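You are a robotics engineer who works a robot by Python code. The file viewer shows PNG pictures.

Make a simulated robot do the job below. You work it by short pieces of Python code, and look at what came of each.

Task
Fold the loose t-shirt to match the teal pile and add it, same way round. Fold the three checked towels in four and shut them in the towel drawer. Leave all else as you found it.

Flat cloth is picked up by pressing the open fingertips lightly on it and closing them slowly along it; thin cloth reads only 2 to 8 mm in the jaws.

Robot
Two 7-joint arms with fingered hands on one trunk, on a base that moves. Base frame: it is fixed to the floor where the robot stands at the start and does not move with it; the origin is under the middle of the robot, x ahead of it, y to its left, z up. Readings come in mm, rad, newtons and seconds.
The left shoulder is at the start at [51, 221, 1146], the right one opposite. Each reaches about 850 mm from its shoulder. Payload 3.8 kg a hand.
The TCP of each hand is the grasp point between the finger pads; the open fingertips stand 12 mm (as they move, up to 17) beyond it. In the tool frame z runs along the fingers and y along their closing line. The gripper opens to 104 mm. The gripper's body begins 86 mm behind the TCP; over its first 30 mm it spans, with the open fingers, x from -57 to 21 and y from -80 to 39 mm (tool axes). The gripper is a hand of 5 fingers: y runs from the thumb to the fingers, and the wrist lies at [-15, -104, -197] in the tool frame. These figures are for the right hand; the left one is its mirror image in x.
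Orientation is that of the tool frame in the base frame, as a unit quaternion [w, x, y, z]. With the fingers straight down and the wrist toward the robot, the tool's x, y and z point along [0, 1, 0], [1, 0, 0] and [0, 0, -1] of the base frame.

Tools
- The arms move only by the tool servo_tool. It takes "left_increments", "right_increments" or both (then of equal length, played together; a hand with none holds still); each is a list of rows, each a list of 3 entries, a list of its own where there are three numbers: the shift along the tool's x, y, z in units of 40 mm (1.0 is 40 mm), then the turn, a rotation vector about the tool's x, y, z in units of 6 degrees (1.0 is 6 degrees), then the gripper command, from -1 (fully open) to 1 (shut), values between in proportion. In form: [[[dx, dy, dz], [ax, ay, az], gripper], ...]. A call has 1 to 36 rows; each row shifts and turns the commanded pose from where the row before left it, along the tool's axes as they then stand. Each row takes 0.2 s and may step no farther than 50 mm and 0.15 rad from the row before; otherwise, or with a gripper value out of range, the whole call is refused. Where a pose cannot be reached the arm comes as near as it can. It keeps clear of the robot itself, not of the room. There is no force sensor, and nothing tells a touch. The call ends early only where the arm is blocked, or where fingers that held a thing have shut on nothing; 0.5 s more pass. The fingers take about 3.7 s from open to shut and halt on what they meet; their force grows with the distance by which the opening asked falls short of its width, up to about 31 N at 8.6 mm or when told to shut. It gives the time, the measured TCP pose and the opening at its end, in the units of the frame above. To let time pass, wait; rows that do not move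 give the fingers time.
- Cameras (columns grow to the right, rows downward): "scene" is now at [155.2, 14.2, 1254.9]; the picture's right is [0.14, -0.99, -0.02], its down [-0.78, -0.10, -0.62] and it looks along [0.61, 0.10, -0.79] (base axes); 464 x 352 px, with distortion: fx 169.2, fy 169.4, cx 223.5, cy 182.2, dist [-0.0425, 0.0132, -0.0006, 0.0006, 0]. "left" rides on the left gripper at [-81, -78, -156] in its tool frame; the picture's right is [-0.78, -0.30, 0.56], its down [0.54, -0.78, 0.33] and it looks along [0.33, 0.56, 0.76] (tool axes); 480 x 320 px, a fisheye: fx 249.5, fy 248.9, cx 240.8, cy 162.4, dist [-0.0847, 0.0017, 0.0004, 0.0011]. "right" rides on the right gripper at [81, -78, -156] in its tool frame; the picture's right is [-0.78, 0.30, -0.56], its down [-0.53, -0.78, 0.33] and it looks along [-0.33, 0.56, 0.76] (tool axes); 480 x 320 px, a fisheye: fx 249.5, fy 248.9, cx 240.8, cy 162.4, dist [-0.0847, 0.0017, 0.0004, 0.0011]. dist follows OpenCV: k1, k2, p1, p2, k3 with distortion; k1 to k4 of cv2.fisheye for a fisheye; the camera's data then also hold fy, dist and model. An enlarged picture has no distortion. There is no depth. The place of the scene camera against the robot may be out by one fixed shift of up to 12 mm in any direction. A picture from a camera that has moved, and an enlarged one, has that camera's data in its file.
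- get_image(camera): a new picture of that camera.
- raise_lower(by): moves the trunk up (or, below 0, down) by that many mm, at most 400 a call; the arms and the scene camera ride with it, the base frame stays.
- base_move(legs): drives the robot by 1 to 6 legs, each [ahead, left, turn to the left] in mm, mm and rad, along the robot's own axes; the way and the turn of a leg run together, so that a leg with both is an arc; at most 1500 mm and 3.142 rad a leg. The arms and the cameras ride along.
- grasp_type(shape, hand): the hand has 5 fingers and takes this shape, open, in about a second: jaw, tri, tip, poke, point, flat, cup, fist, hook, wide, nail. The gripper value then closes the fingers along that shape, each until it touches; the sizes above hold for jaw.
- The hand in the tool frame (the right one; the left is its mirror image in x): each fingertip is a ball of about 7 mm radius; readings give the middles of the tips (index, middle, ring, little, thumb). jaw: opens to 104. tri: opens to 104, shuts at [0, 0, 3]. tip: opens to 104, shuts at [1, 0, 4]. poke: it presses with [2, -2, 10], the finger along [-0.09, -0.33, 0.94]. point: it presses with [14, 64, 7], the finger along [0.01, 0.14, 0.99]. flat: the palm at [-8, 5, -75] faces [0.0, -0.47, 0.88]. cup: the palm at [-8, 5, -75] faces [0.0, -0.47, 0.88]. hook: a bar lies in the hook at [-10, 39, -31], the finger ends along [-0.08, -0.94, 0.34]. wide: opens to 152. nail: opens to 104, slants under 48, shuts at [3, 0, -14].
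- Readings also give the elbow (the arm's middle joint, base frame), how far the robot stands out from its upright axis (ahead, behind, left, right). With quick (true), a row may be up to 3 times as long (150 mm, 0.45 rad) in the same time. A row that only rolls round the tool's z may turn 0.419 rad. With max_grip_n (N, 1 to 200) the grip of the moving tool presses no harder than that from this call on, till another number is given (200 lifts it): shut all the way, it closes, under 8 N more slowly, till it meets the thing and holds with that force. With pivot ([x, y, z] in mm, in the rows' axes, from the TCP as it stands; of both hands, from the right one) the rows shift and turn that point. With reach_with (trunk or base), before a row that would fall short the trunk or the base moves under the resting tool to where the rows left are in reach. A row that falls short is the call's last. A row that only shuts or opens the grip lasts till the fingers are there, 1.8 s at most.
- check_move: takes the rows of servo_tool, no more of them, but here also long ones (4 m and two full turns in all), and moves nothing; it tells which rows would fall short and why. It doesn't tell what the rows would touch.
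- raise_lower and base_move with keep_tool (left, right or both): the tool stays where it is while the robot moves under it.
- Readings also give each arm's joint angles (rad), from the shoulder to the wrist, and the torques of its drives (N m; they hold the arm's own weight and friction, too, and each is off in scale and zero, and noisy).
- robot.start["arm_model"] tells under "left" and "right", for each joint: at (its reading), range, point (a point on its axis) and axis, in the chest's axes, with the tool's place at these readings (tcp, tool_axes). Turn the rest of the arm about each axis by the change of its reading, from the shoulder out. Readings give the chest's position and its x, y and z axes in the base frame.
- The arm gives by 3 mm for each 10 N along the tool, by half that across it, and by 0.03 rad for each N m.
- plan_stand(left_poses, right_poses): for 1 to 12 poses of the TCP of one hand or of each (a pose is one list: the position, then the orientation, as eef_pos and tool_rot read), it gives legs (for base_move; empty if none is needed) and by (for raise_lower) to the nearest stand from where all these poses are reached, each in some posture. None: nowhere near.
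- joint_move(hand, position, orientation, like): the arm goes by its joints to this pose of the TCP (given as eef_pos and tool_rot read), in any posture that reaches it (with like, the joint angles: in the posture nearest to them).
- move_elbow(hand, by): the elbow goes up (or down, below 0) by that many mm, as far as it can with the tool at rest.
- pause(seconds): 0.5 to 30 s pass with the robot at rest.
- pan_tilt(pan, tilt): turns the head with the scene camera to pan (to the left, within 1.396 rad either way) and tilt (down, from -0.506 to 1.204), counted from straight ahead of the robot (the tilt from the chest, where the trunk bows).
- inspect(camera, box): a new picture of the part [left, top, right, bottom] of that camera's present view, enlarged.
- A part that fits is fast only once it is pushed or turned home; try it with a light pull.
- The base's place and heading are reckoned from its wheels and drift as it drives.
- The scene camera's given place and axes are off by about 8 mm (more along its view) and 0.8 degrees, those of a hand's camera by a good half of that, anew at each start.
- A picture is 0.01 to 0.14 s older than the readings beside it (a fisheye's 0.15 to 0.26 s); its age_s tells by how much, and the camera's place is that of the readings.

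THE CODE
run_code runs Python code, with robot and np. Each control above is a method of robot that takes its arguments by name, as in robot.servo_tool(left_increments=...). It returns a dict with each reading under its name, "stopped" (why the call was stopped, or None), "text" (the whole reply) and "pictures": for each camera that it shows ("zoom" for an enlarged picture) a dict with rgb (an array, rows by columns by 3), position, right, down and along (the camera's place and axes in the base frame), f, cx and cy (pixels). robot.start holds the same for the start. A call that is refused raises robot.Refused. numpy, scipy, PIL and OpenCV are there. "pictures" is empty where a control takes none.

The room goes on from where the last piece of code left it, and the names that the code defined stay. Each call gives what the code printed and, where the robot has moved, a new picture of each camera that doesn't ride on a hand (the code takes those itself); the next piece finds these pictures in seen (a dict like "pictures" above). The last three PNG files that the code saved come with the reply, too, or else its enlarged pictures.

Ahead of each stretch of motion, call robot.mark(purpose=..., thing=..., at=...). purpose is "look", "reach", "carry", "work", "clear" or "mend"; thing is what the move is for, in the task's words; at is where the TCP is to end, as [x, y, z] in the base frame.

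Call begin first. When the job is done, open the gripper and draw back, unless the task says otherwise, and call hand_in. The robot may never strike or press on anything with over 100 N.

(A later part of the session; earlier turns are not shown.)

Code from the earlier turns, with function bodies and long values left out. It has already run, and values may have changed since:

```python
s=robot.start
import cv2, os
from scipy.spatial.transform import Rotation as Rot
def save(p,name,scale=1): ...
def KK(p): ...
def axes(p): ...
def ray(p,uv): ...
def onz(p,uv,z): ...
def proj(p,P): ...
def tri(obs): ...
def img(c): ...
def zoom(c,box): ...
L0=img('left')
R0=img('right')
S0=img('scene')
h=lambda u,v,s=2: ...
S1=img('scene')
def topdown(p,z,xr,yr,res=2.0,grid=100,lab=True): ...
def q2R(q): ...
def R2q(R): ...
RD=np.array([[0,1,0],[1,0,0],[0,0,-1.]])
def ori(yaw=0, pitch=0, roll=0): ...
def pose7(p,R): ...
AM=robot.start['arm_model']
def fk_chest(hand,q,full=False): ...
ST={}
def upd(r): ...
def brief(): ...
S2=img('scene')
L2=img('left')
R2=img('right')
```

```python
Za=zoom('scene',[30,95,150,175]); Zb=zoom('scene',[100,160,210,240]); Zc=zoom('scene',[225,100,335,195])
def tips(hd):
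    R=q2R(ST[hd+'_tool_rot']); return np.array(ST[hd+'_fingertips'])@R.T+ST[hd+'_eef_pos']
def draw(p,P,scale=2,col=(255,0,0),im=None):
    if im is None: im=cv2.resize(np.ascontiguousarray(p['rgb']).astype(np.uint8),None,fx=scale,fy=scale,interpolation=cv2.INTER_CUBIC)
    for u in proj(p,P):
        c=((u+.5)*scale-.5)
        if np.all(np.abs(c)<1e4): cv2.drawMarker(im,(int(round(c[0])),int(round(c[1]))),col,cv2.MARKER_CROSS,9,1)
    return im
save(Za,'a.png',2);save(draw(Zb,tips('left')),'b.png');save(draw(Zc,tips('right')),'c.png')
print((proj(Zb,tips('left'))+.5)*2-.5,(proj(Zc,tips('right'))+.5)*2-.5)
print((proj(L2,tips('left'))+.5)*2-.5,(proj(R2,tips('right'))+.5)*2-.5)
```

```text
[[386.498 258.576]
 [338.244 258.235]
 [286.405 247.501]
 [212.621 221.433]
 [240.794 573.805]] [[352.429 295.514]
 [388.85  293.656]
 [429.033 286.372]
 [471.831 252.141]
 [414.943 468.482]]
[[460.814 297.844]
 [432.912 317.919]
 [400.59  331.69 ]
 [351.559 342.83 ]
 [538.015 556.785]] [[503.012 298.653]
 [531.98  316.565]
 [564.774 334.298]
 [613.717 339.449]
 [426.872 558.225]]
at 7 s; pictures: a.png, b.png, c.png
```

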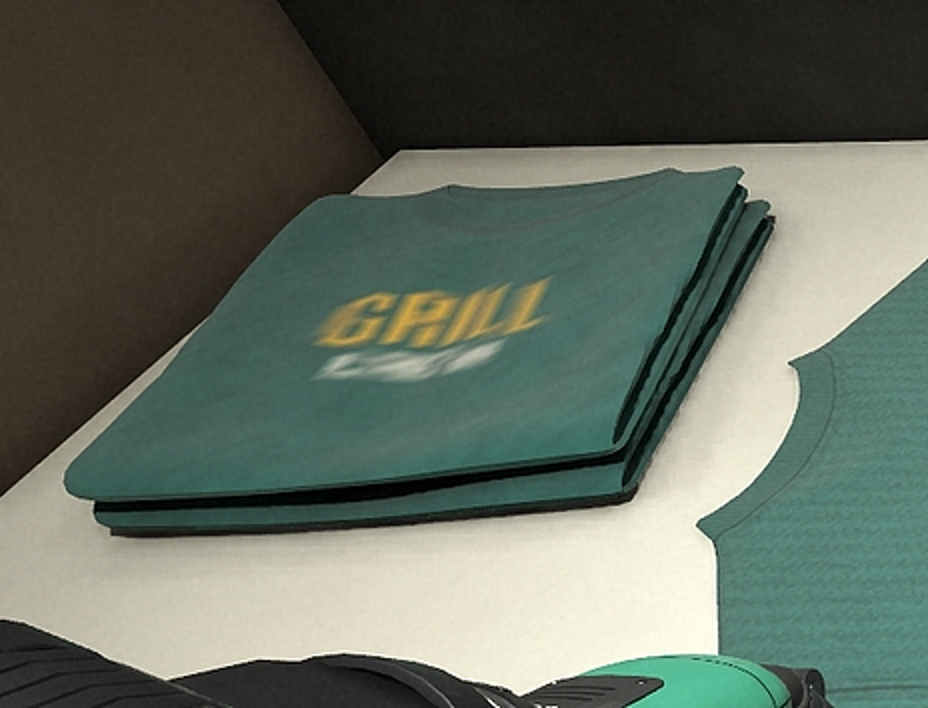

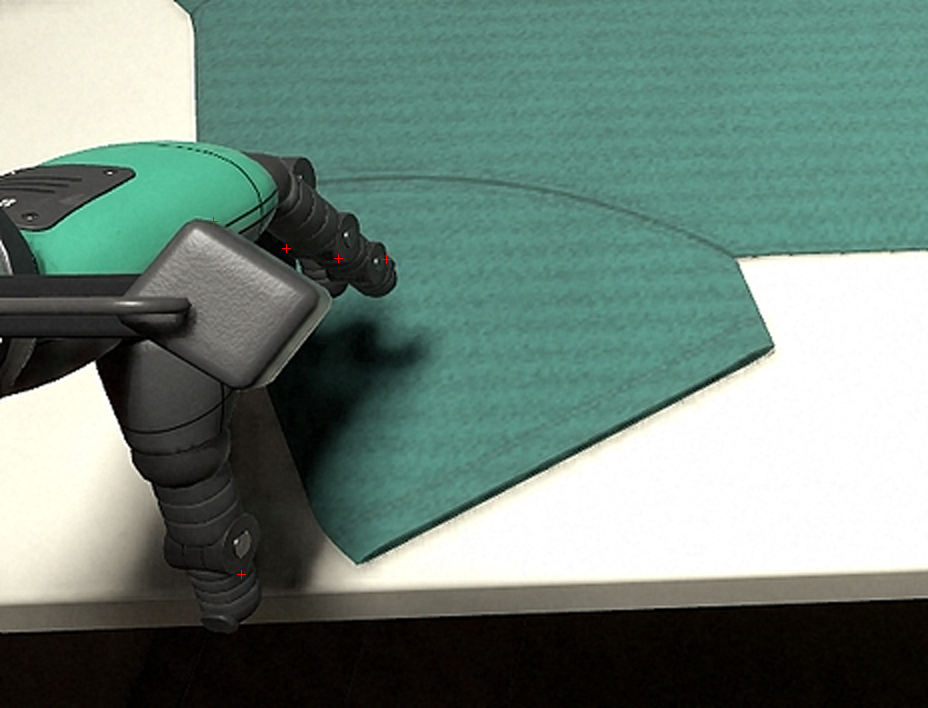

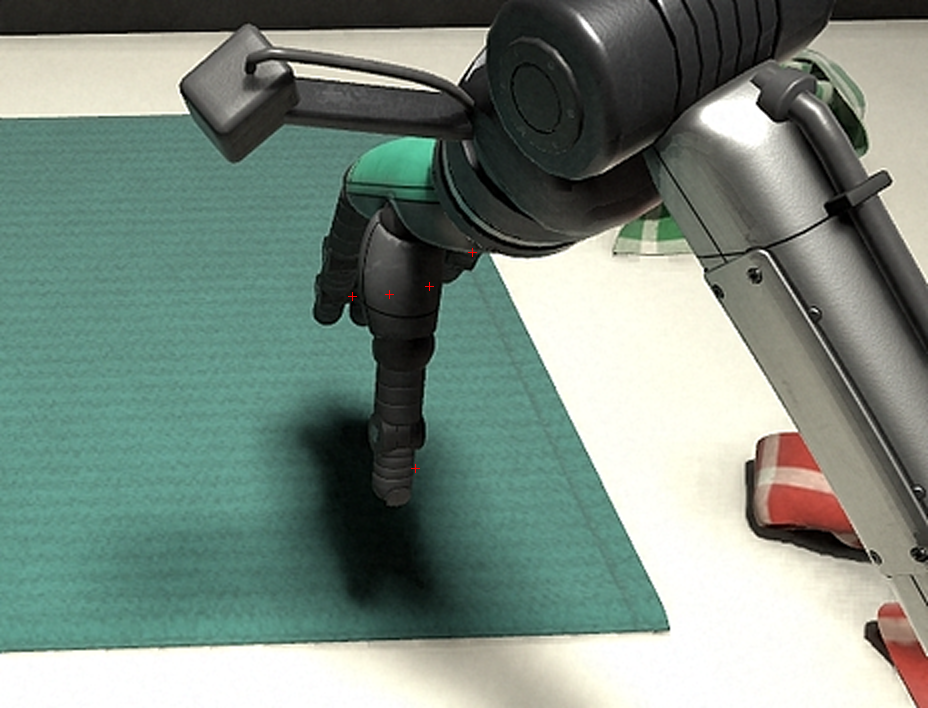

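```python
from scipy.optimize import least_squares
CAL={'scene':np.zeros(6),'left':np.zeros(6),'right':np.zeros(6)}
def cor(p,cam,c=None):
    c=CAL[cam] if c is None else c
    A=axes(p); A2=A@Rot.from_rotvec(c[:3]).as_matrix()
    q=dict(p); q['right'],q['down'],q['along']=A2.T; q['position']=np.array(p['position'])+A@c[3:]
    return q
tl,tr=tips('left'),tips('right')
FIX=[('scene',Zb,h(378,278),tl[0],3),('scene',Zb,h(229,607),tl[4],3),('scene',Zc,h(327,309),tr[0],3),('scene',Zc,h(393,486),tr[4],3),
('left',L2,h(462,294),tl[0],1),('left',L2,h(436,316),tl[1],1),('left',L2,h(403,329),tl[2],1),('left',L2,h(541,551),tl[4],1),
('right',R2,h(511,308),tr[0],1),('right',R2,h(536,328),tr[1],1),('right',R2,h(568,343),tr[2],1),('right',R2,h(431,569),tr[4],1)]
TP={'tip':[('scene',Zb,h(358,563)),('left',L2,h(572,463))],
'slc':[('scene',Zb,h(774,348)),('left',L2,h(703,194))],
'pit':[('scene',Zb,h(739,258)),('left',L2,h(636,166))],
'fneck':[('scene',Za,h(790,362)),('left',L2,h(295,173))],
'hem':[('scene',Zc,h(669,630)),('right',R2,h(551,612))],
'frc':[('scene',S0,h(574,166)),('right',R0,h(617,51))],
}
FP={'hl':[('scene',S0,h(392,384)),('left',L0,h(602,288)),('right',R0,h(5,296))],'hr':[('scene',S0,h(458,391)),('left',L0,h(733,200)),('right',R0,h(95,383))],
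'dbr':[('scene',S0,h(533,394)),('left',L0,h(821,123)),('right',R0,h(272,457))]}
def angres(p,uv,X):
    v=ray(p,uv)[0]; d=X-p['position']; n=np.linalg.norm(d); return (d-v*(d@v)),n
def solve(FIX,TP,FP,z0=800,zs=100):
    x0=[0]*18+[z0]
    for k,o in TP.items(): x0+=list(onz(o[0][1],o[0][2],z0)[0,:2])
    for k,o in FP.items(): x0+=list(tri([(a[1],a[2]) for a in o])[0])
    def res(x):
        C={'scene':x[0:6],'left':x[6:12],'right':x[12:18]};r=[]
        r+=list(x[0:3]/0.012)+list(x[3:6]/8)+list(x[6:9]/0.007)+list(x[9:12]/4)+list(x[12:15]/0.007)+list(x[15:18]/4)+[(x[18]-z0)/zs]
        for c,p,uv,X,sg in FIX: r+=list(angres(cor(p,c,C[c]),uv,X)[0]/sg)
        i=19
        for k,o in TP.items():
            X=np.array([x[i],x[i+1],x[18]]);i+=2
            for c,p,uv in o:
                e,n=angres(cor(p,c,C[c]),uv,X); r+=list(e/(1+n*0.003))
        for k,o in FP.items():
            X=x[i:i+3];i+=3
            for c,p,uv in o:
                e,n=angres(cor(p,c,C[c]),uv,X); r+=list(e/(1+n*0.005))
        return np.array(r)
    so=least_squares(res,np.array(x0,float),x_scale='jac'); cov=np.linalg.inv(so.jac.T@so.jac)
    return so,cov
so,cov=solve(FIX,TP,FP);x=so.x
print(x[:18].reshape(3,6),'z',x[18],np.sqrt(cov[18,18]),so.cost); print(x[19:]); print(so.fun.round(1))
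CAL.update(scene=x[:6],left=x[6:12],right=x[12:18])
```

```text
[[ 0.005  0.015  0.009 -1.416 -3.313 -5.825]
 [ 0.001 -0.001 -0.    -0.741  1.458 -1.777]
 [ 0.001 -0.006 -0.002 -0.829 -4.117  0.344]] z 817.0200391628972 4.350078133040699 7.38274664538558
[ 550.851  910.669  640.107  777.036  684.9    796.923 1006.388 1090.712  695.69   374.383 1361.083 -236.052  538.595  188.777  687.882  536.913   51.138
  691.71   579.969 -111.886  643.187]
[ 0.4  1.3  0.7 -0.2 -0.4 -0.7  0.1 -0.1 -0.  -0.2  0.4 -0.4  0.2 -0.9 -0.2 -0.2 -1.   0.1  0.2 -0.4  0.5 -0.   0.8 -0.1  0.3 -0.3 -0.3 -0.2  0.4  0.1  0.3
 -0.5 -0.1 -0.5  0.4  0.   0.3  0.  -0.1 -0.  -0.1  0.3  0.1 -0.6  0.9 -0.9  0.7  0.1  0.5 -0.2 -0.8  0.4  0.2 -0.2  0.1 -0.  -0.2 -0.1  0.   0.1  0.1  0.2
  0.2  0.1 -0.1 -0.1 -0.  -0.   0.5  0.1  0.  -0.3  0.1 -0.  -0.2 -0.2  0.   0.2  0.2 -0.3 -0.1 -0.2  0.2  0.1 -0.1  0.1 -0.3  0.5 -0.1  0.2 -0.4 -0.4  0.
 -0.2 -0.2 -0.5 -0.2  0.5  0.5  0.4 -0.   0.1 -0.   0.3  0.3  0.1 -0.3 -0.3 -0.1 -0.2 -0.5 -0.   0.2  0.1  0.1 -0.   0.2 -0. ]
at 7 s; pictures: none, as the robot has not moved
```

```python
_img=img; _zoom=zoom
def img(c): return cor(robot.get_image(camera=c)['pictures'][c],c)
def zoom(c,box): return cor(robot.inspect(camera=c,box=[int(b) for b in box])['pictures']['zoom'],c)
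ZT=814
Zd=zoom('scene',[110,95,260,209]); Zac=cor(Za,'scene')
print('far hem',onz(cor(R2,'right'),h(633,170),817))
print('pile bottom',onz(Zac,[h(111,536),h(630,503),h(776,222)],ZT))
for z in (845,855,865): print('pile top',z,onz(Zac,[h(66,485),h(615,445),h(741,168),h(322,197),h(450,186),h(672,169)],z)[:,:2].round().tolist())
S1z=cor(z,'scene') if isinstance(z,dict) else None
save(topdown(Zd,817,(500,1400),(350,1200),1.1,50),'a.png'); save(topdown(Zac,855,(750,1300),(1050,1550),0.8,50),'b.png'); save(Zd,'c.png',2)
```

```text
far hem [[1195.55   380.268  817.   ]]
pile bottom [[ 851.708 1405.287  814.   ]
 [ 875.575 1137.675  814.   ]
 [1189.354 1164.22   814.   ]]
pile top 845 [[857.0, 1407.0], [887.0, 1135.0], [1207.0, 1182.0], [1168.0, 1453.0], [1183.0, 1374.0], [1206.0, 1230.0]]
pile top 855 [[844.0, 1389.0], [874.0, 1124.0], [1187.0, 1170.0], [1148.0, 1435.0], [1162.0, 1357.0], [1185.0, 1217.0]]
pile top 865 [[831.0, 1372.0], [860.0, 1113.0], [1166.0, 1158.0], [1127.0, 1416.0], [1142.0, 1341.0], [1164.0, 1204.0]]
at 7 s; pictures: a.png, b.png, c.png
```

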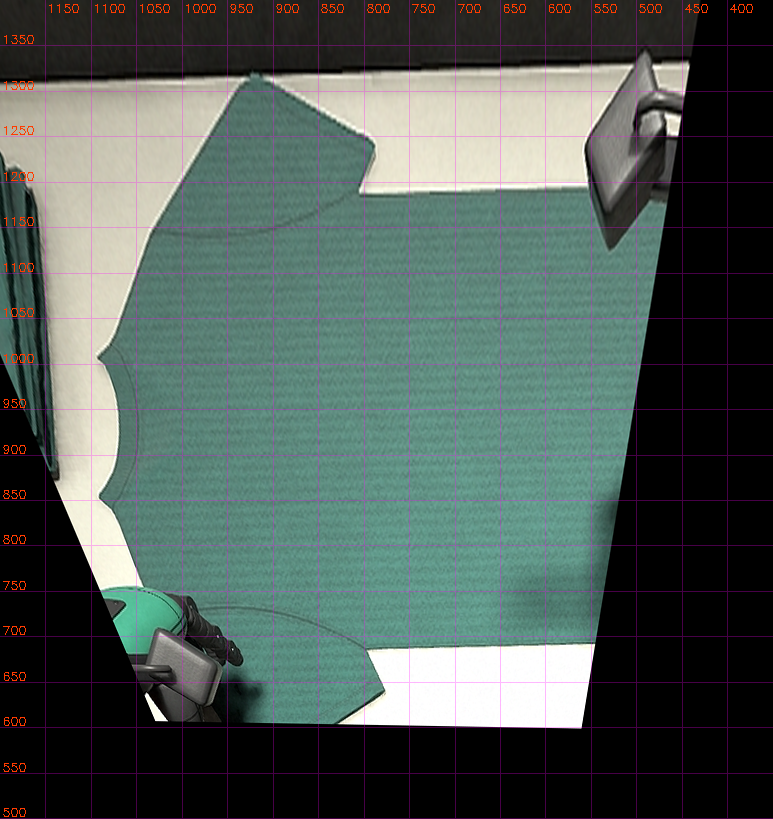

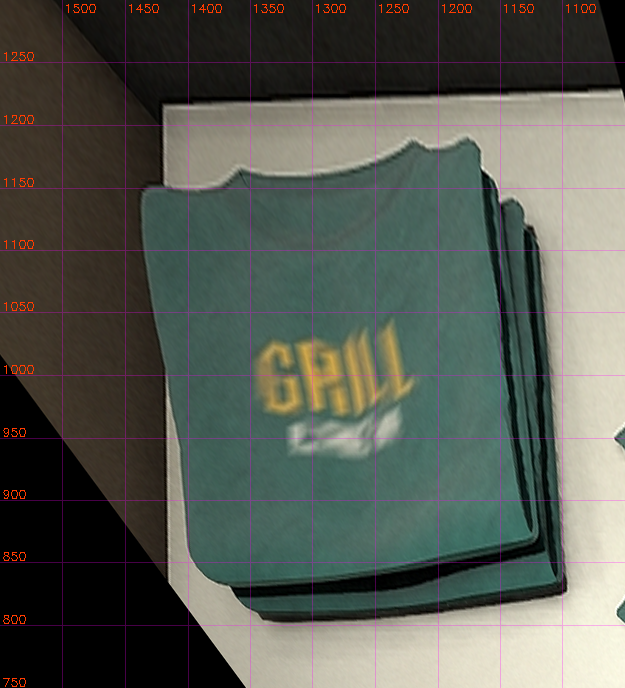

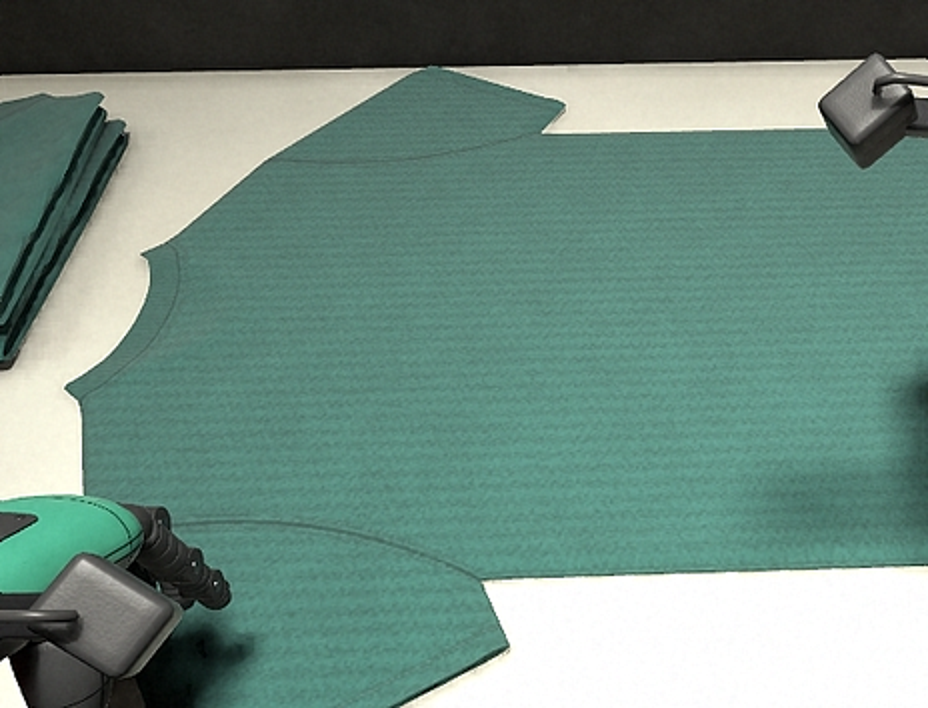

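```python
from scipy.interpolate import PchipInterpolator
from scipy.spatial.transform import Slerp
GW={'left':104.,'right':104.}
def cur(hd): return np.array(ST[hd+'_eef_pos'],float),q2R(ST[hd+'_tool_rot'])
def g_of(w): return float(np.clip(1-2*w/104.,-1,1))
def sample(hd,wps,ns,start=None,smooth=True):
    p0,R0=cur(hd) if start is None else start
    P=[p0];Rs=[R0];W=[GW[hd]]
    for w in wps:
        P.append(np.array(w[0],float) if w[0] is not None else P[-1]); Rs.append(w[1] if w[1] is not None else Rs[-1]); W.append(w[2] if len(w)>2 and w[2] is not None else W[-1])
    T=np.r_[0,np.cumsum(ns)]; t=np.arange(1,T[-1]+1)
    P=np.array(P)
    pp=PchipInterpolator(T,P)(t) if smooth else np.array([np.interp(t,T,P[:,i]) for i in range(3)]).T
    rr=Slerp(T,Rot.from_matrix(np.array(Rs)))(t).as_matrix(); ww=np.interp(t,T,W)
    return (p0,R0),list(zip(pp,rr,ww))
def rows_of(st,seq):
    p,R=st;rows=[]
    for p2,R2,w in seq:
        d=R.T@(p2-p)/40; a=Rot.from_matrix(R.T@R2).as_rotvec()/np.radians(6)
        rows.append([d.tolist(),a.tolist(),g_of(w)]); p,R=p2,R2
    return rows
LAST={}
def go(left=None,right=None,ns=None,check=False,smooth=True,**kw):
    args={};ends={}
    for hd,w in(('left',left),('right',right)):
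        if w is None: continue
        st,seq=sample(hd,w,ns,smooth=smooth); args[hd+'_increments']=rows_of(st,seq); ends[hd]=seq[-1]
    mx=max(np.linalg.norm(r[0])*40 for v in args.values() for r in v); ma=max(np.linalg.norm(r[1])*np.radians(6) for v in args.values() for r in v)
    if check:
        r=robot.check_move(**args); print('max step %.0f mm %.3f rad;'%(mx,ma),' | '.join(l for l in r['text'].split('\n') if 'fingertips at' not in l)); return r
    r=upd(robot.servo_tool(**args,**kw))
    for hd,e in ends.items():
        GW[hd]=e[2];LAST[hd]=e
        p,R=cur(hd); print(hd,'err',(p-e[0]).round(1),'ang %.3f'%np.linalg.norm(Rot.from_matrix(R.T@e[1]).as_rotvec()),'w',ST[hd+'_grip_width'])
    return r
pl=[572,906,850]; pr=[718,405,850]
go(left=[(pl,ori(0),48)],right=[(pr,ori(0),48)],ns=[10],check=True)
robot.mark(purpose='reach',thing='loose t-shirt',at=pl)
go(left=[(pl,ori(0),48)],right=[(pr,ori(0),48)],ns=[10])
brief(); print(ST['left_fingertips'],ST['right_fingertips'],ST['left_joint torques'],ST['right_joint torques'])
L3=img('left');R3=img('right')
save(draw(L3,np.r_[tips('left'),[[551,911,817],[640,777,817],[685,797,817]]]),'a.png');save(draw(R3,np.r_[tips('right'),[[696,374,817],[1196,380,817]]]),'b.png')
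```

```text
max step 15 mm 0.001 rad; every row is in reach
left err [ 0.5 -0.3  0.2] ang 0.003 w 48.5
right err [ 0.4 -0.2 -0.1] ang 0.004 w 45.1
left [572.5 905.7 850.2] ypr [-0.1  0.  -0.2] w 48.5 elb [205.8, 1036.2, 885.1] q [-0.026, 0.48, -0.03, 2.45, 0.3, -1.571, 0.384]
right [718.4 404.8 849.9] ypr [-0.  -0.1 -0.2] w 45.1 elb [323.0, 287.0, 934.0] q [0.483, 0.66, -0.241, 1.883, 0.527, -1.393, 0.377]
t 9.5 base [168.5, 680.1, -0.002] chest [179.2, 681.3, 1151.2] [0.9898, -0.0031, -0.1423] trunk [-224.0, 232.0] out [620.0, 330.0, 430.0, 470.0]
[[-6.3, 31.9, 3.5], [10.7, 31.8, 3.6], [26.8, 31.7, 0.1], [42.7, 34.0, -11.8], [-0.3, -31.5, 2.8]] [[6.3, 28.8, 3.6], [-10.7, 31.0, 3.4], [-26.7, 32.2, -0.7], [-42.0, 32.9, -12.2], [0.9, -28.5, 3.4]] [7.8, 5.15, 5.17, 4.84, -0.26, 0.64, -0.1] [8.98, 5.74, 6.54, 3.74, -0.51, 0.75, 0.02]
at 9 s; pictures: scene, a.png, b.png
```

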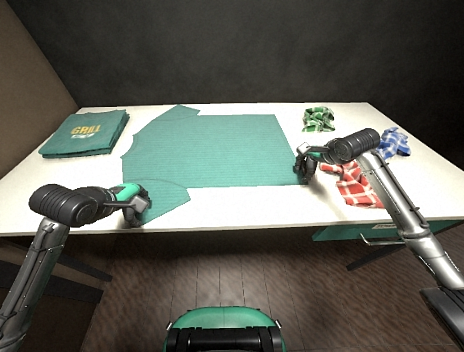

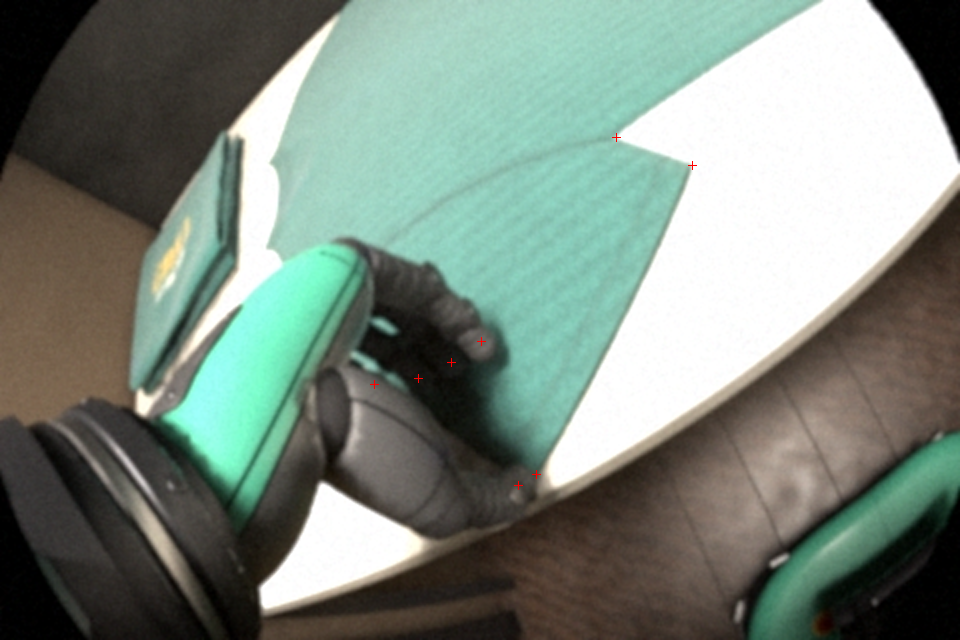

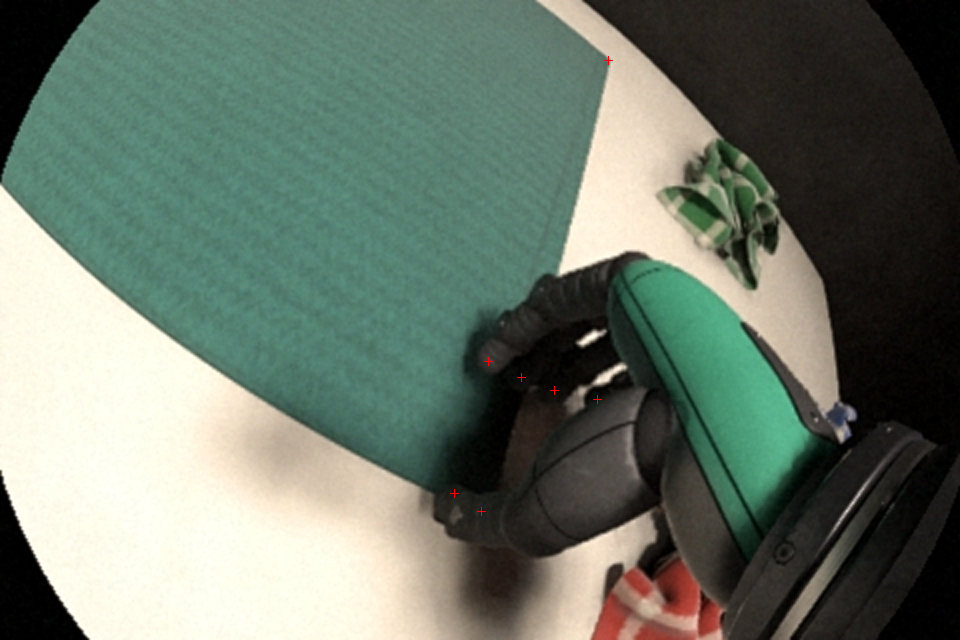

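```python
def jac(hd,q=None):
    q=ST[hd+'_joint angles'] if q is None else q
    P,R,pts,ax=fk_chest(hd,q,True);C=np.array(ST['chest axes']).T
    return np.r_[C@np.cross(ax,P-pts).T/1000,C@ax.T]
def tq(hd): return np.array(ST[hd+'_joint torques'])
def force(hd,t0):
    J=jac(hd)[:3]; w=np.array([1,1,1,1,3,3,3.])
    return -np.linalg.lstsq(J.T*w[:,None],(tq(hd)-t0)*w,rcond=None)[0]
pl=np.array([590,908,835.]); pr=np.array([733,402,835.])
robot.mark(purpose='reach',thing='loose t-shirt',at=[590,908,826])
go(left=[(pl,ori(0),48)],right=[(pr,ori(0),48)],ns=[4])
t0={hd:tq(hd) for hd in('left','right')}
for zz in (829,825):
    pl[2]=zz;pr[2]=zz
    go(left=[(pl,ori(0),48)],right=[(pr,ori(0),48)],ns=[2])
    for hd in t0: print(zz,hd,force(hd,t0[hd]).round(1),(tq(hd)-t0[hd]).round(2),ST[hd+'_fingertips'])
L4=img('left');R4=img('right')
save(draw(L4,np.r_[tips('left')]),'a.png');save(draw(R4,np.r_[tips('right')]),'b.png')
```

```text
left err [0.1 0.  0.4] ang 0.008 w 48.5
right err [-0.4  0.9  0.9] ang 0.004 w 47.5
left err [0.2 0.3 5.4] ang 0.015 w 48.0
right err [-0.4 -0.5  4.8] ang 0.014 w 47.8
829 left [ 1.3 -0.3 11.7] [-6.08 -0.21 -1.91 -3.45  0.22 -1.3  -0.19] [[-6.3, 31.9, 3.5], [11.9, 30.9, 3.9], [26.8, 31.7, 0.1], [42.7, 34.0, -11.8], [-0.3, -31.5, 2.8]]
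829 right [1.9 1.6 5.9] [-2.36 -0.33 -2.54 -2.71 -0.28 -1.32 -0.2 ] [[5.6, 30.7, 4.2], [-10.7, 31.0, 3.4], [-26.7, 32.2, -0.7], [-42.0, 32.9, -12.2], [0.8, -32.1, 2.8]]
left err [-0.1  0.4  9.3] ang 0.008 w 47.8
right err [ 0.4 -0.3  8.3] ang 0.017 w 48.7
825 left [ 2.2  4.3 31.4] [-16.23  -1.21  -7.29  -8.02   1.51  -2.72  -0.28] [[-6.3, 31.9, 3.5], [11.9, 30.9, 3.9], [26.8, 31.7, 0.1], [42.7, 34.0, -11.8], [-0.3, -30.8, 3.3]]
825 right [ 5.3  0.1 13.9] [-7.02 -0.68 -6.8  -5.12  0.48 -2.67 -0.23] [[5.8, 29.9, 3.8], [-10.3, 29.7, 3.1], [-26.7, 32.2, -0.7], [-42.0, 32.9, -12.2], [0.3, -32.7, 2.4]]
at 13 s; pictures: scene, a.png, b.png
```

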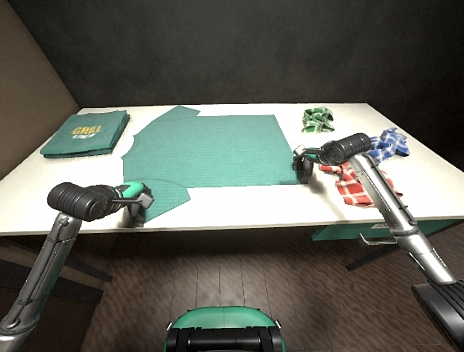

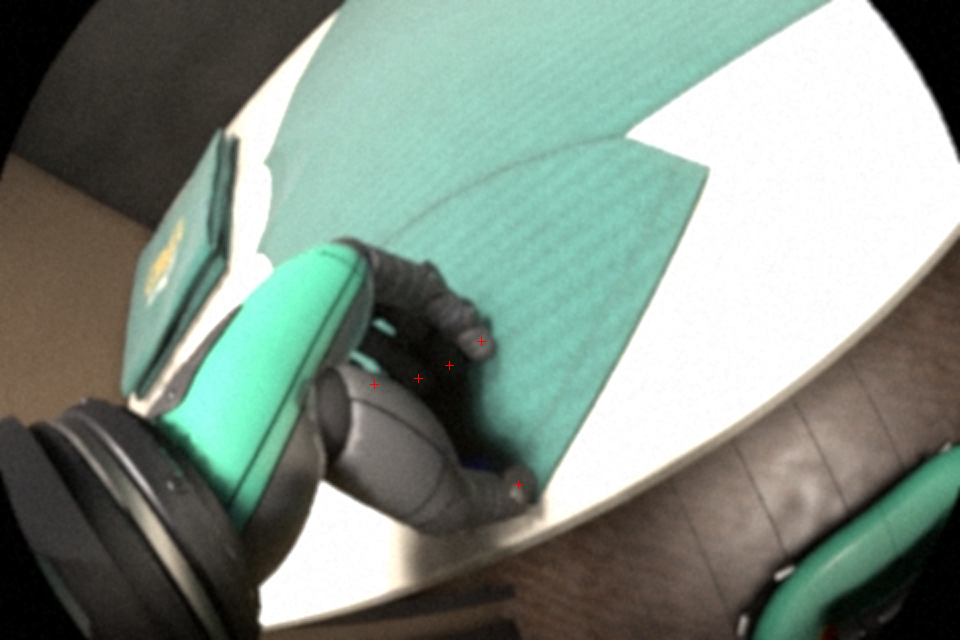

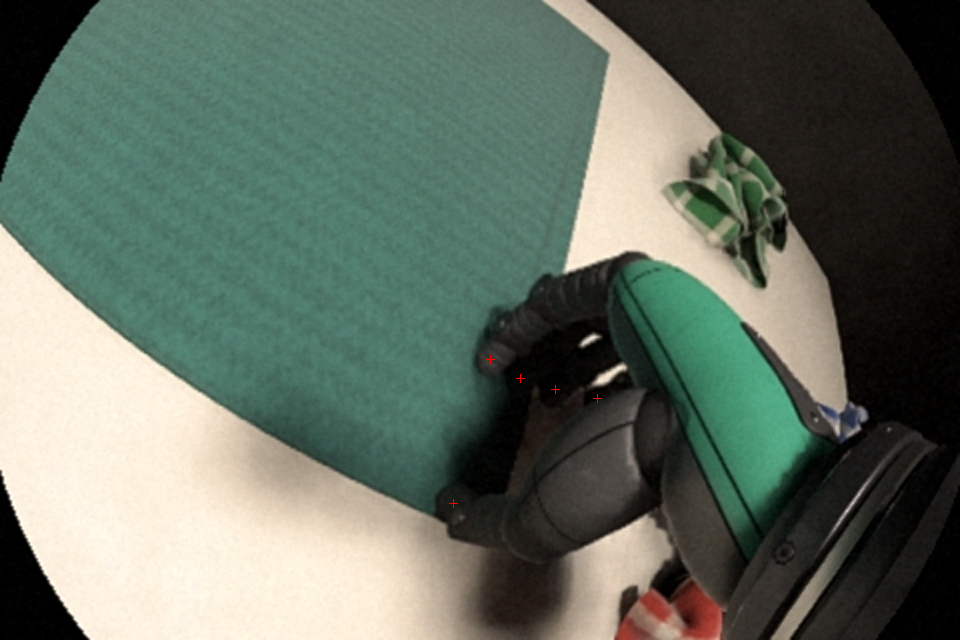

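```python
robot.mark(purpose='work',thing='loose t-shirt',at=[612,908,832])
go(left=[([592,908,832],ori(0),44),([608,908,832],ori(0),12),([613,908,832],ori(0),0),(None,None,0)],
   right=[([735,402,831.5],ori(0),44),([751,402,831.5],ori(0),12),([756,402,831.5],ori(0),0),(None,None,0)],ns=[1,8,2,3],smooth=False)
for hd in t0: print(hd,force(hd,t0[hd]).round(1),ST[hd+'_fingertips'])
L5=img('left');R5=img('right')
save(L5,'a.png',2);save(R5,'b.png',2)
```

```text
left err [-2.5 -0.5 -0.1] ang 0.006 w 10.1
right err [-0.5  2.6  0.5] ang 0.004 w 8.4
left [-3.3  1.3 29.4] [[-5.7, 7.9, 1.2], [11.4, 7.8, 0.8], [27.0, 9.5, 0.9], [43.6, 10.4, -12.6], [0.1, -2.6, 0.0]]
right [ 2.7  2.3 14.3] [[1.8, 9.8, 2.7], [-11.7, 7.3, 1.3], [-27.0, 7.8, -0.2], [-41.6, 10.4, -12.5], [-1.0, -4.8, 0.1]]
at 16 s; pictures: scene, a.png, b.png
```

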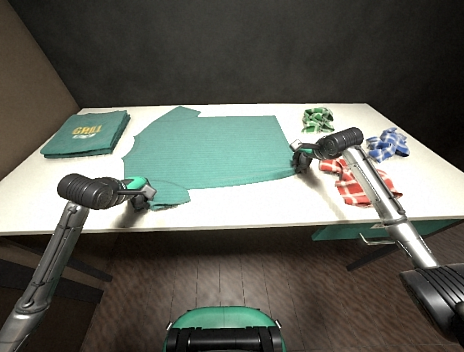

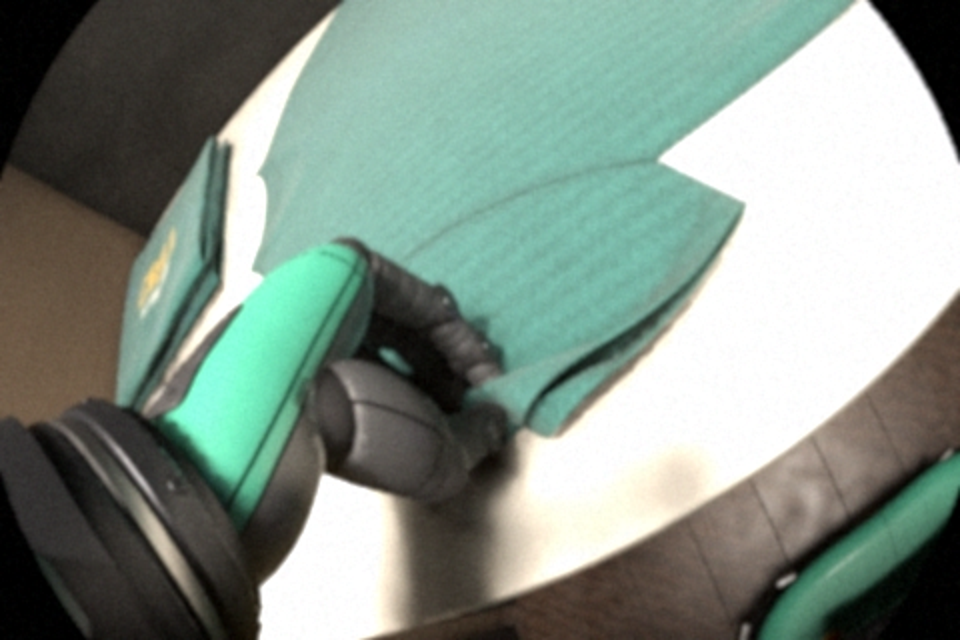

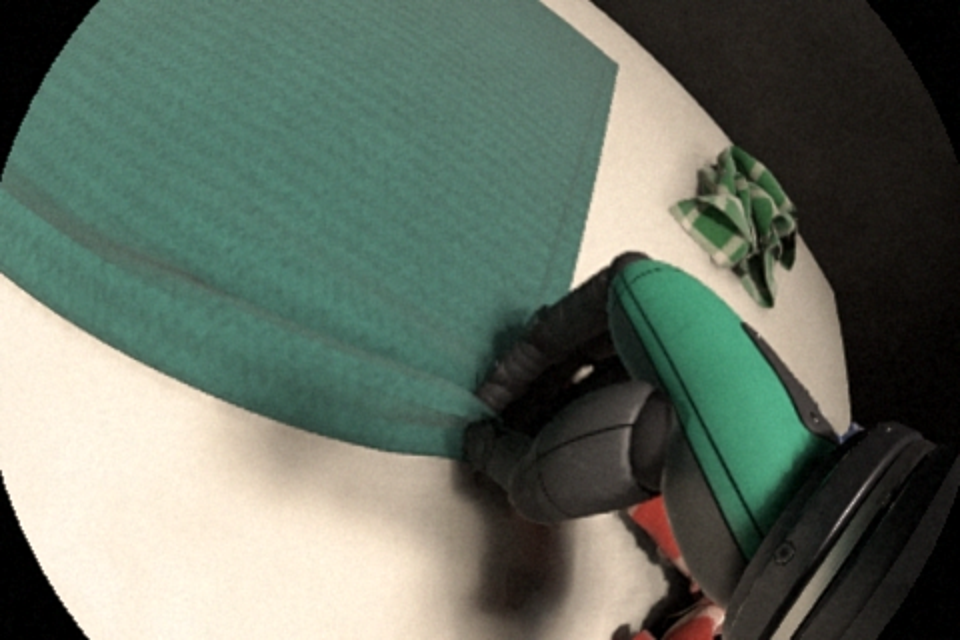

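```python
def ps(L=None,R=None):
    a={}
    if L: a['left_poses']=[pose7(*x) for x in L]
    if R: a['right_poses']=[pose7(*x) for x in R]
    r=robot.plan_stand(**a); return r['text'].replace('\n',' ')
print('end near',ps([([985,915,846],ori(0,-30))],[([855,404,846],ori(0,-30))]))
for xx,pit in((1150,0),(1200,0),(1240,0),(1280,0),(1280,10),(1280,20),(1310,20)):
    print('far',xx,pit,ps([([xx,918,834],ori(0,pit))],[([1160,408,834],ori(0,0))]))
print('far fold',ps([([1270,918,834],ori(0,10)),([890,912,850],ori(0,10))],[([1160,408,834],ori(0,0)),([1030,408,850],ori(0,20))]))
for xx in (1100,1150,1200,1250):
    print('pile',xx,ps([([xx,1400,880],ori(0,20))],[([xx+25,1190,880],ori(30,20))]))
```

```text
end near legs: [[300.0, 0.0, 0.0]] by: -100.0
far 1150 0 legs: [[300.0, -75.0, 0.0]] by: -100.0
far 1200 0 legs: [[300.0, 0.0, 0.0]] by: -100.0
far 1240 0 legs: [[300.0, 0.0, 0.0]] by: -100.0
far 1280 0 legs: None by: None
far 1280 10 legs: [[300.0, 0.0, 0.0]] by: -100.0
far 1280 20 legs: [[300.0, 0.0, 0.0]] by: -100.0
far 1310 20 legs: [[300.0, 0.0, 0.0]] by: -100.0
far fold legs: None by: None
pile 1100 legs: [[300.0, 375.0, 0.0]] by: -100.0
pile 1150 legs: [[300.0, 375.0, 0.0]] by: -100.0
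pile 1200 legs: [[300.0, 375.0, 0.0]] by: -100.0
pile 1250 legs: None by: None
at 16 s; pictures: scene
```

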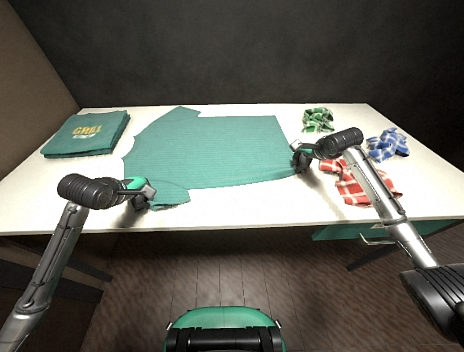

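```python
Lw=[([640,909,905],ori(0,-3),0),([705,911,968],ori(0,-10),0)]
Rw=[([768,404,858],ori(0,-4),0),([795,404,875],ori(0,-12),0)]
go(left=Lw,right=Rw,ns=[5,5],check=True)
robot.mark(purpose='work',thing='loose t-shirt',at=[985,916,852])
go(left=Lw,right=Rw,ns=[5,5])
brief()
save(img('left'),'a.png',2);save(img('right'),'b.png',2);save(zoom('scene',[90,90,330,240]),'c.png',2)
```

```text
max step 20 mm 0.028 rad; every row is in reach
left err [  5.2  -0.9 -17.3] ang 0.026 w 5.5
right err [  2.3  -2.1 -15.4] ang 0.029 w 5.3
left [710.2 910.1 950.7] ypr [ -0.2 -11.4   0.5] w 5.5 elb [412.2, 1005.9, 949.9] q [0.812, 0.386, -0.206, 1.822, 0.442, -1.941, 0.295]
right [797.3 401.9 859.6] ypr [  0.  -13.6   0. ] w 5.3 elb [430.2, 338.1, 983.1] q [0.956, 0.468, -0.394, 1.281, 0.564, -1.531, 0.199]
t 18.7 base [168.5, 680.1, -0.002] chest [180.0, 681.5, 1151.1] [0.9898, -0.0032, -0.1427] trunk [-224.0, 232.0] out [690.0, 330.0, 400.0, 410.0]
at 19 s; pictures: scene, a.png, b.png, c.png
```

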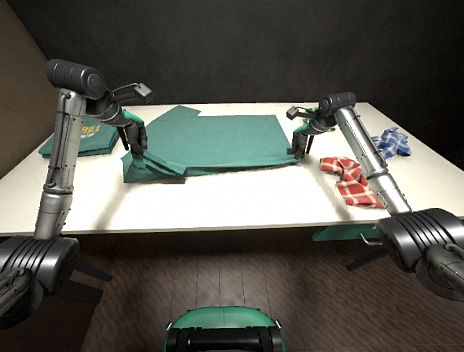

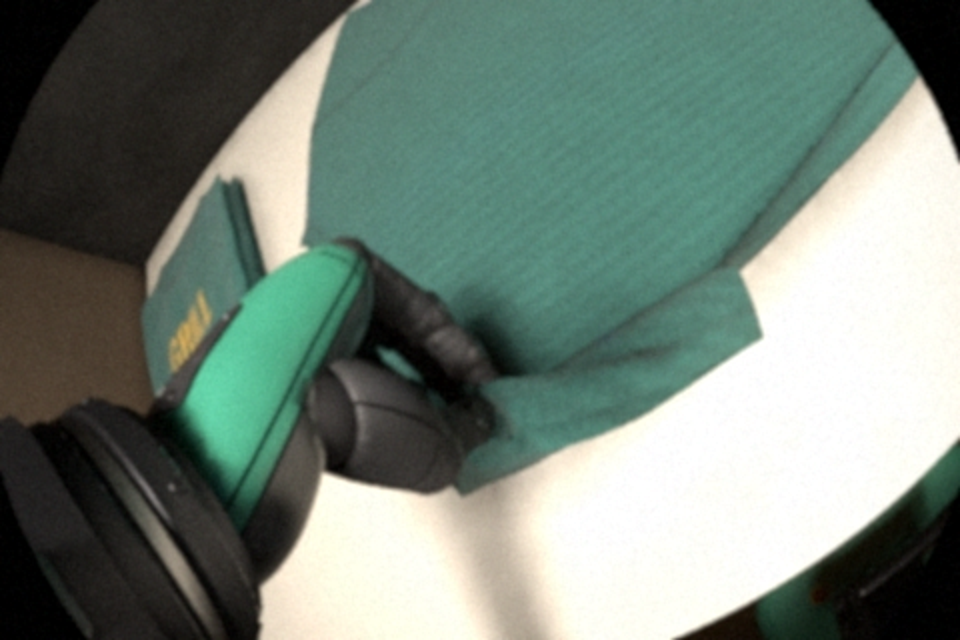

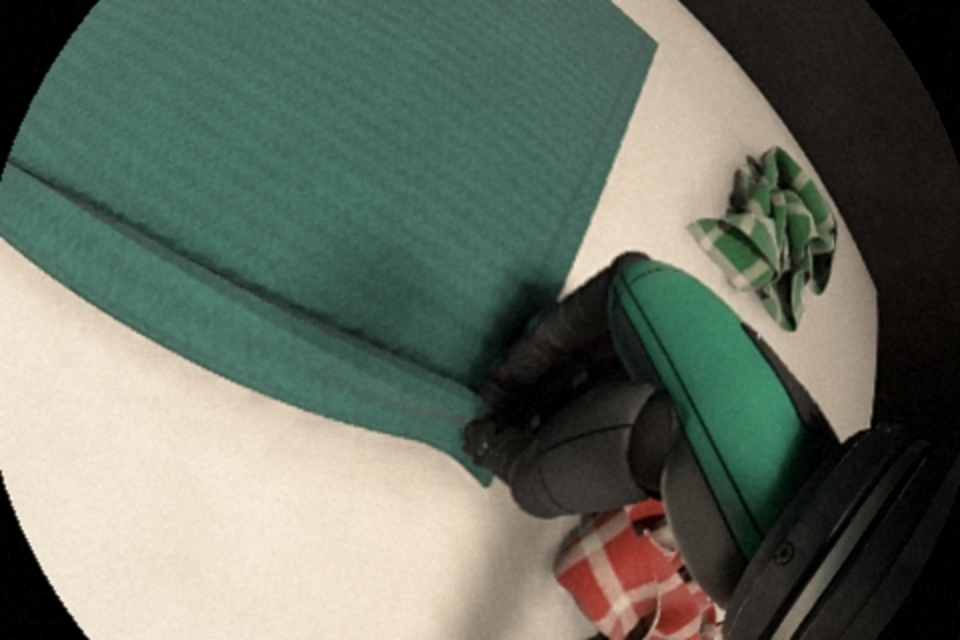

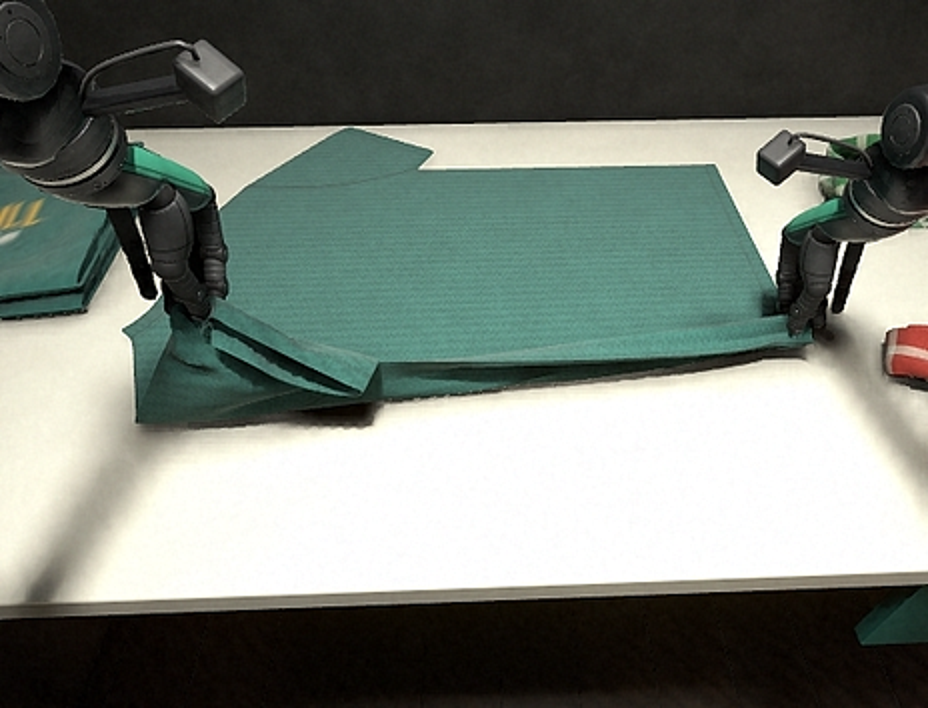

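```python
CMD={hd:cur(hd) for hd in('left','right')}
def sync(*hs):
    for hd in (hs or ('left','right')): CMD[hd]=cur(hd)
def go(left=None,right=None,ns=None,check=False,smooth=True,quiet=False,**kw):
    args={};ends={}
    for hd,w in(('left',left),('right',right)):
        if w is None: continue
        st,seq=sample(hd,w,ns,start=CMD[hd],smooth=smooth); args[hd+'_increments']=rows_of(st,seq); ends[hd]=seq[-1]
    mx=max(np.linalg.norm(r[0])*40 for v in args.values() for r in v); ma=max(np.linalg.norm(r[1])*np.radians(6) for v in args.values() for r in v)
    if check:
        r=robot.check_move(**args); t=' | '.join(l for l in r['text'].split('\n') if 'fingertips at' not in l)
        if not quiet: print('max step %.0f mm %.3f rad;'%(mx,ma),t)
        return t.startswith('every row') and mx<=50 and ma<=0.15
    r=upd(robot.servo_tool(**args,**kw))
    for hd,e in ends.items():
        GW[hd]=e[2];CMD[hd]=(e[0],e[1])
        p,R=cur(hd); print(hd,'at',p,'err',(p-e[0]).round(1),'ang %.3f'%np.linalg.norm(Rot.from_matrix(R.T@e[1]).as_rotvec()),'w',ST[hd+'_grip_width'])
    if r.get('stopped'): print(r['text'][:600]); sync(*ends)
    return r
def base(legs,**kw):
    r=upd(robot.base_move(legs=legs,**kw)); sync(); return r
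def trunk(by,**kw):
    r=upd(robot.raise_lower(by=by,**kw)); sync(); return r
go(left=[([718,911,975],ori(0,-12),0)],right=[([806,404,882],ori(0,-16),0)],ns=[2])
r=base([[185,0,0]],keep_tool='right'); brief()
save(img('left'),'a.png',2);save(img('right'),'b.png',2);save(zoom('scene',[70,90,370,290]),'c.png',2)
```

```text
left at [718.4 911.5 974.8] err [ 0.4  0.5 -0.2] ang 0.005 w 5.5
right at [805.5 404.6 881. ] err [-0.5  0.6 -1. ] ang 0.006 w 5.3
left [900.6 912.2 974.6] ypr [  0.6 -11.7   0.1] w 5.5 elb [609.0, 1002.0, 965.1] q [0.89, 0.374, -0.208, 1.772, 0.452, -1.979, 0.293]
right [805.4 405.5 881.6] ypr [  0.6 -15.7  -0. ] w 5.3 elb [494.9, 269.1, 942.0] q [0.436, 0.723, -0.136, 2.087, 0.721, -1.794, 0.435]
t 24.5 base [356.0, 679.6, 0.002] chest [362.9, 680.0, 1151.2] [0.9898, 0.0018, -0.1426] trunk [-224.0, 233.0] out [610.0, 370.0, 390.0, 490.0]
at 25 s; pictures: scene, a.png, b.png, c.png
```

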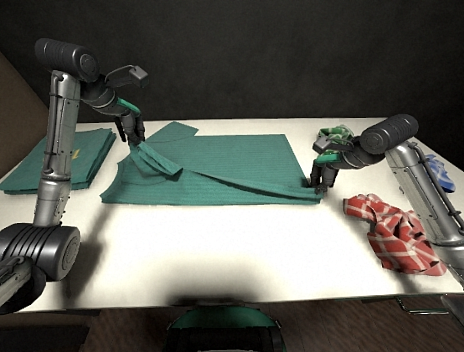

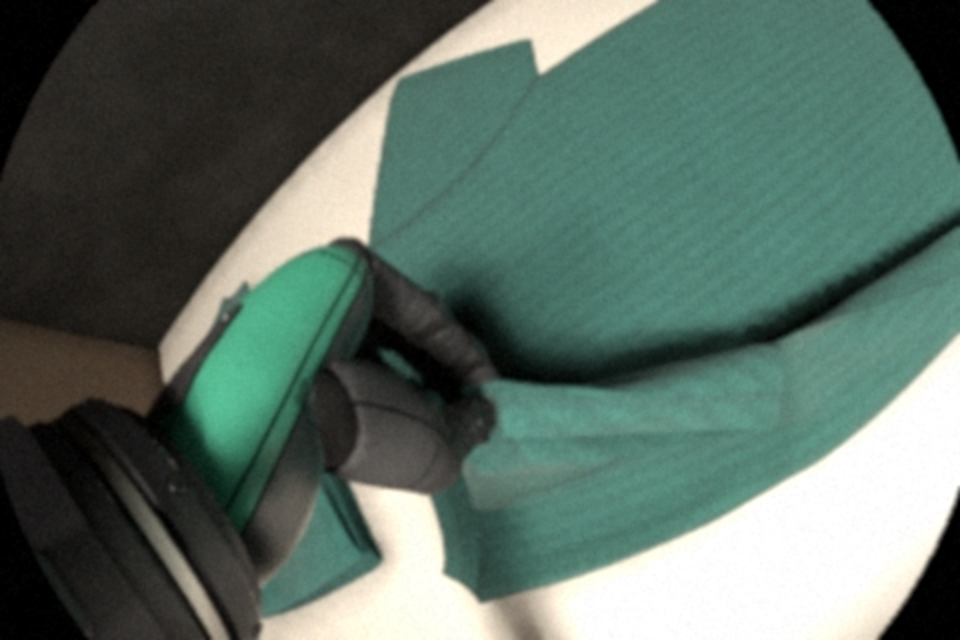

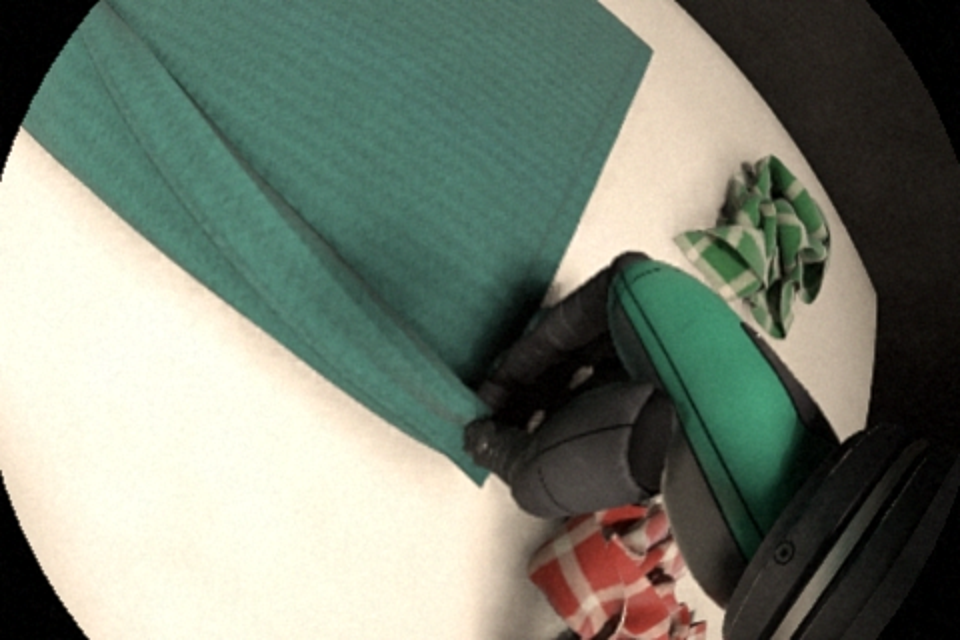

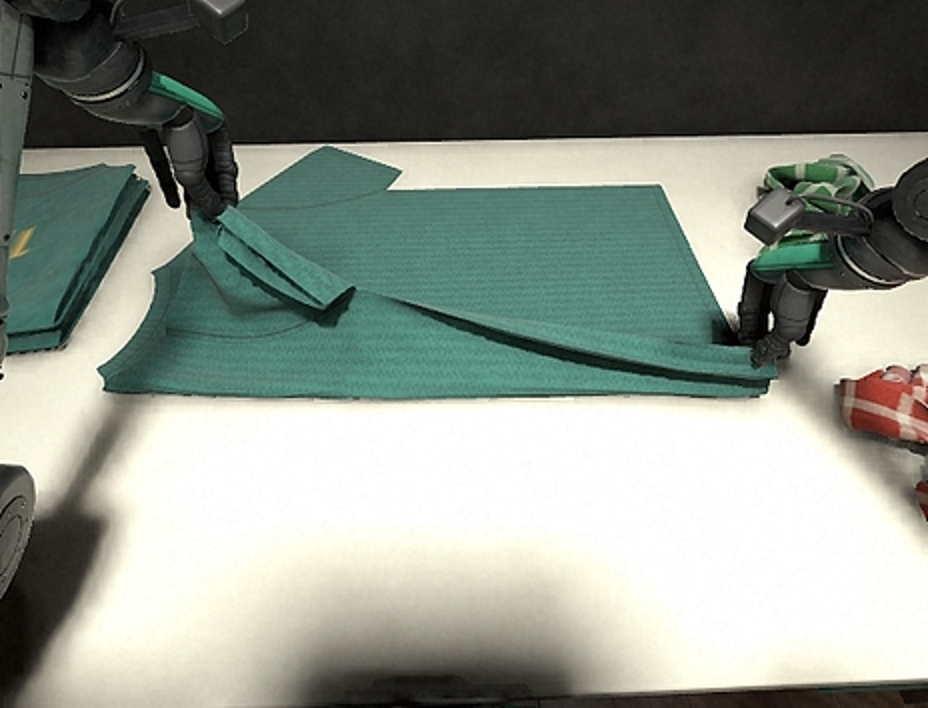

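```python
so,cov=solve(FIX,TP,FP,z0=823,zs=1.5);x=so.x
print(x[:18].reshape(3,6),'z',x[18],so.cost); print(x[19:])
CAL.update(scene=x[:6],left=x[6:12],right=x[12:18])
ZT=820
Z=zoom('scene',[70,90,370,290]); save(topdown(Z,824,(650,1400),(300,1200),1.0,50),'a.png')
```

```text
[[ 0.004  0.016  0.008 -2.258 -4.124 -5.425]
 [ 0.002 -0.001 -0.001 -0.697  1.542 -2.348]
 [ 0.001 -0.006 -0.002 -0.866 -4.217 -0.126]] z 822.3581438390728 8.212238152632482
[ 549.01   908.543  636.736  777.36   680.718  796.876  996.498 1085.434  694.298  378.518 1344.901 -232.22   538.148  188.485  688.879  536.438   51.077
  692.908  579.309 -111.536  644.87 ]
at 25 s; pictures: a.png
```

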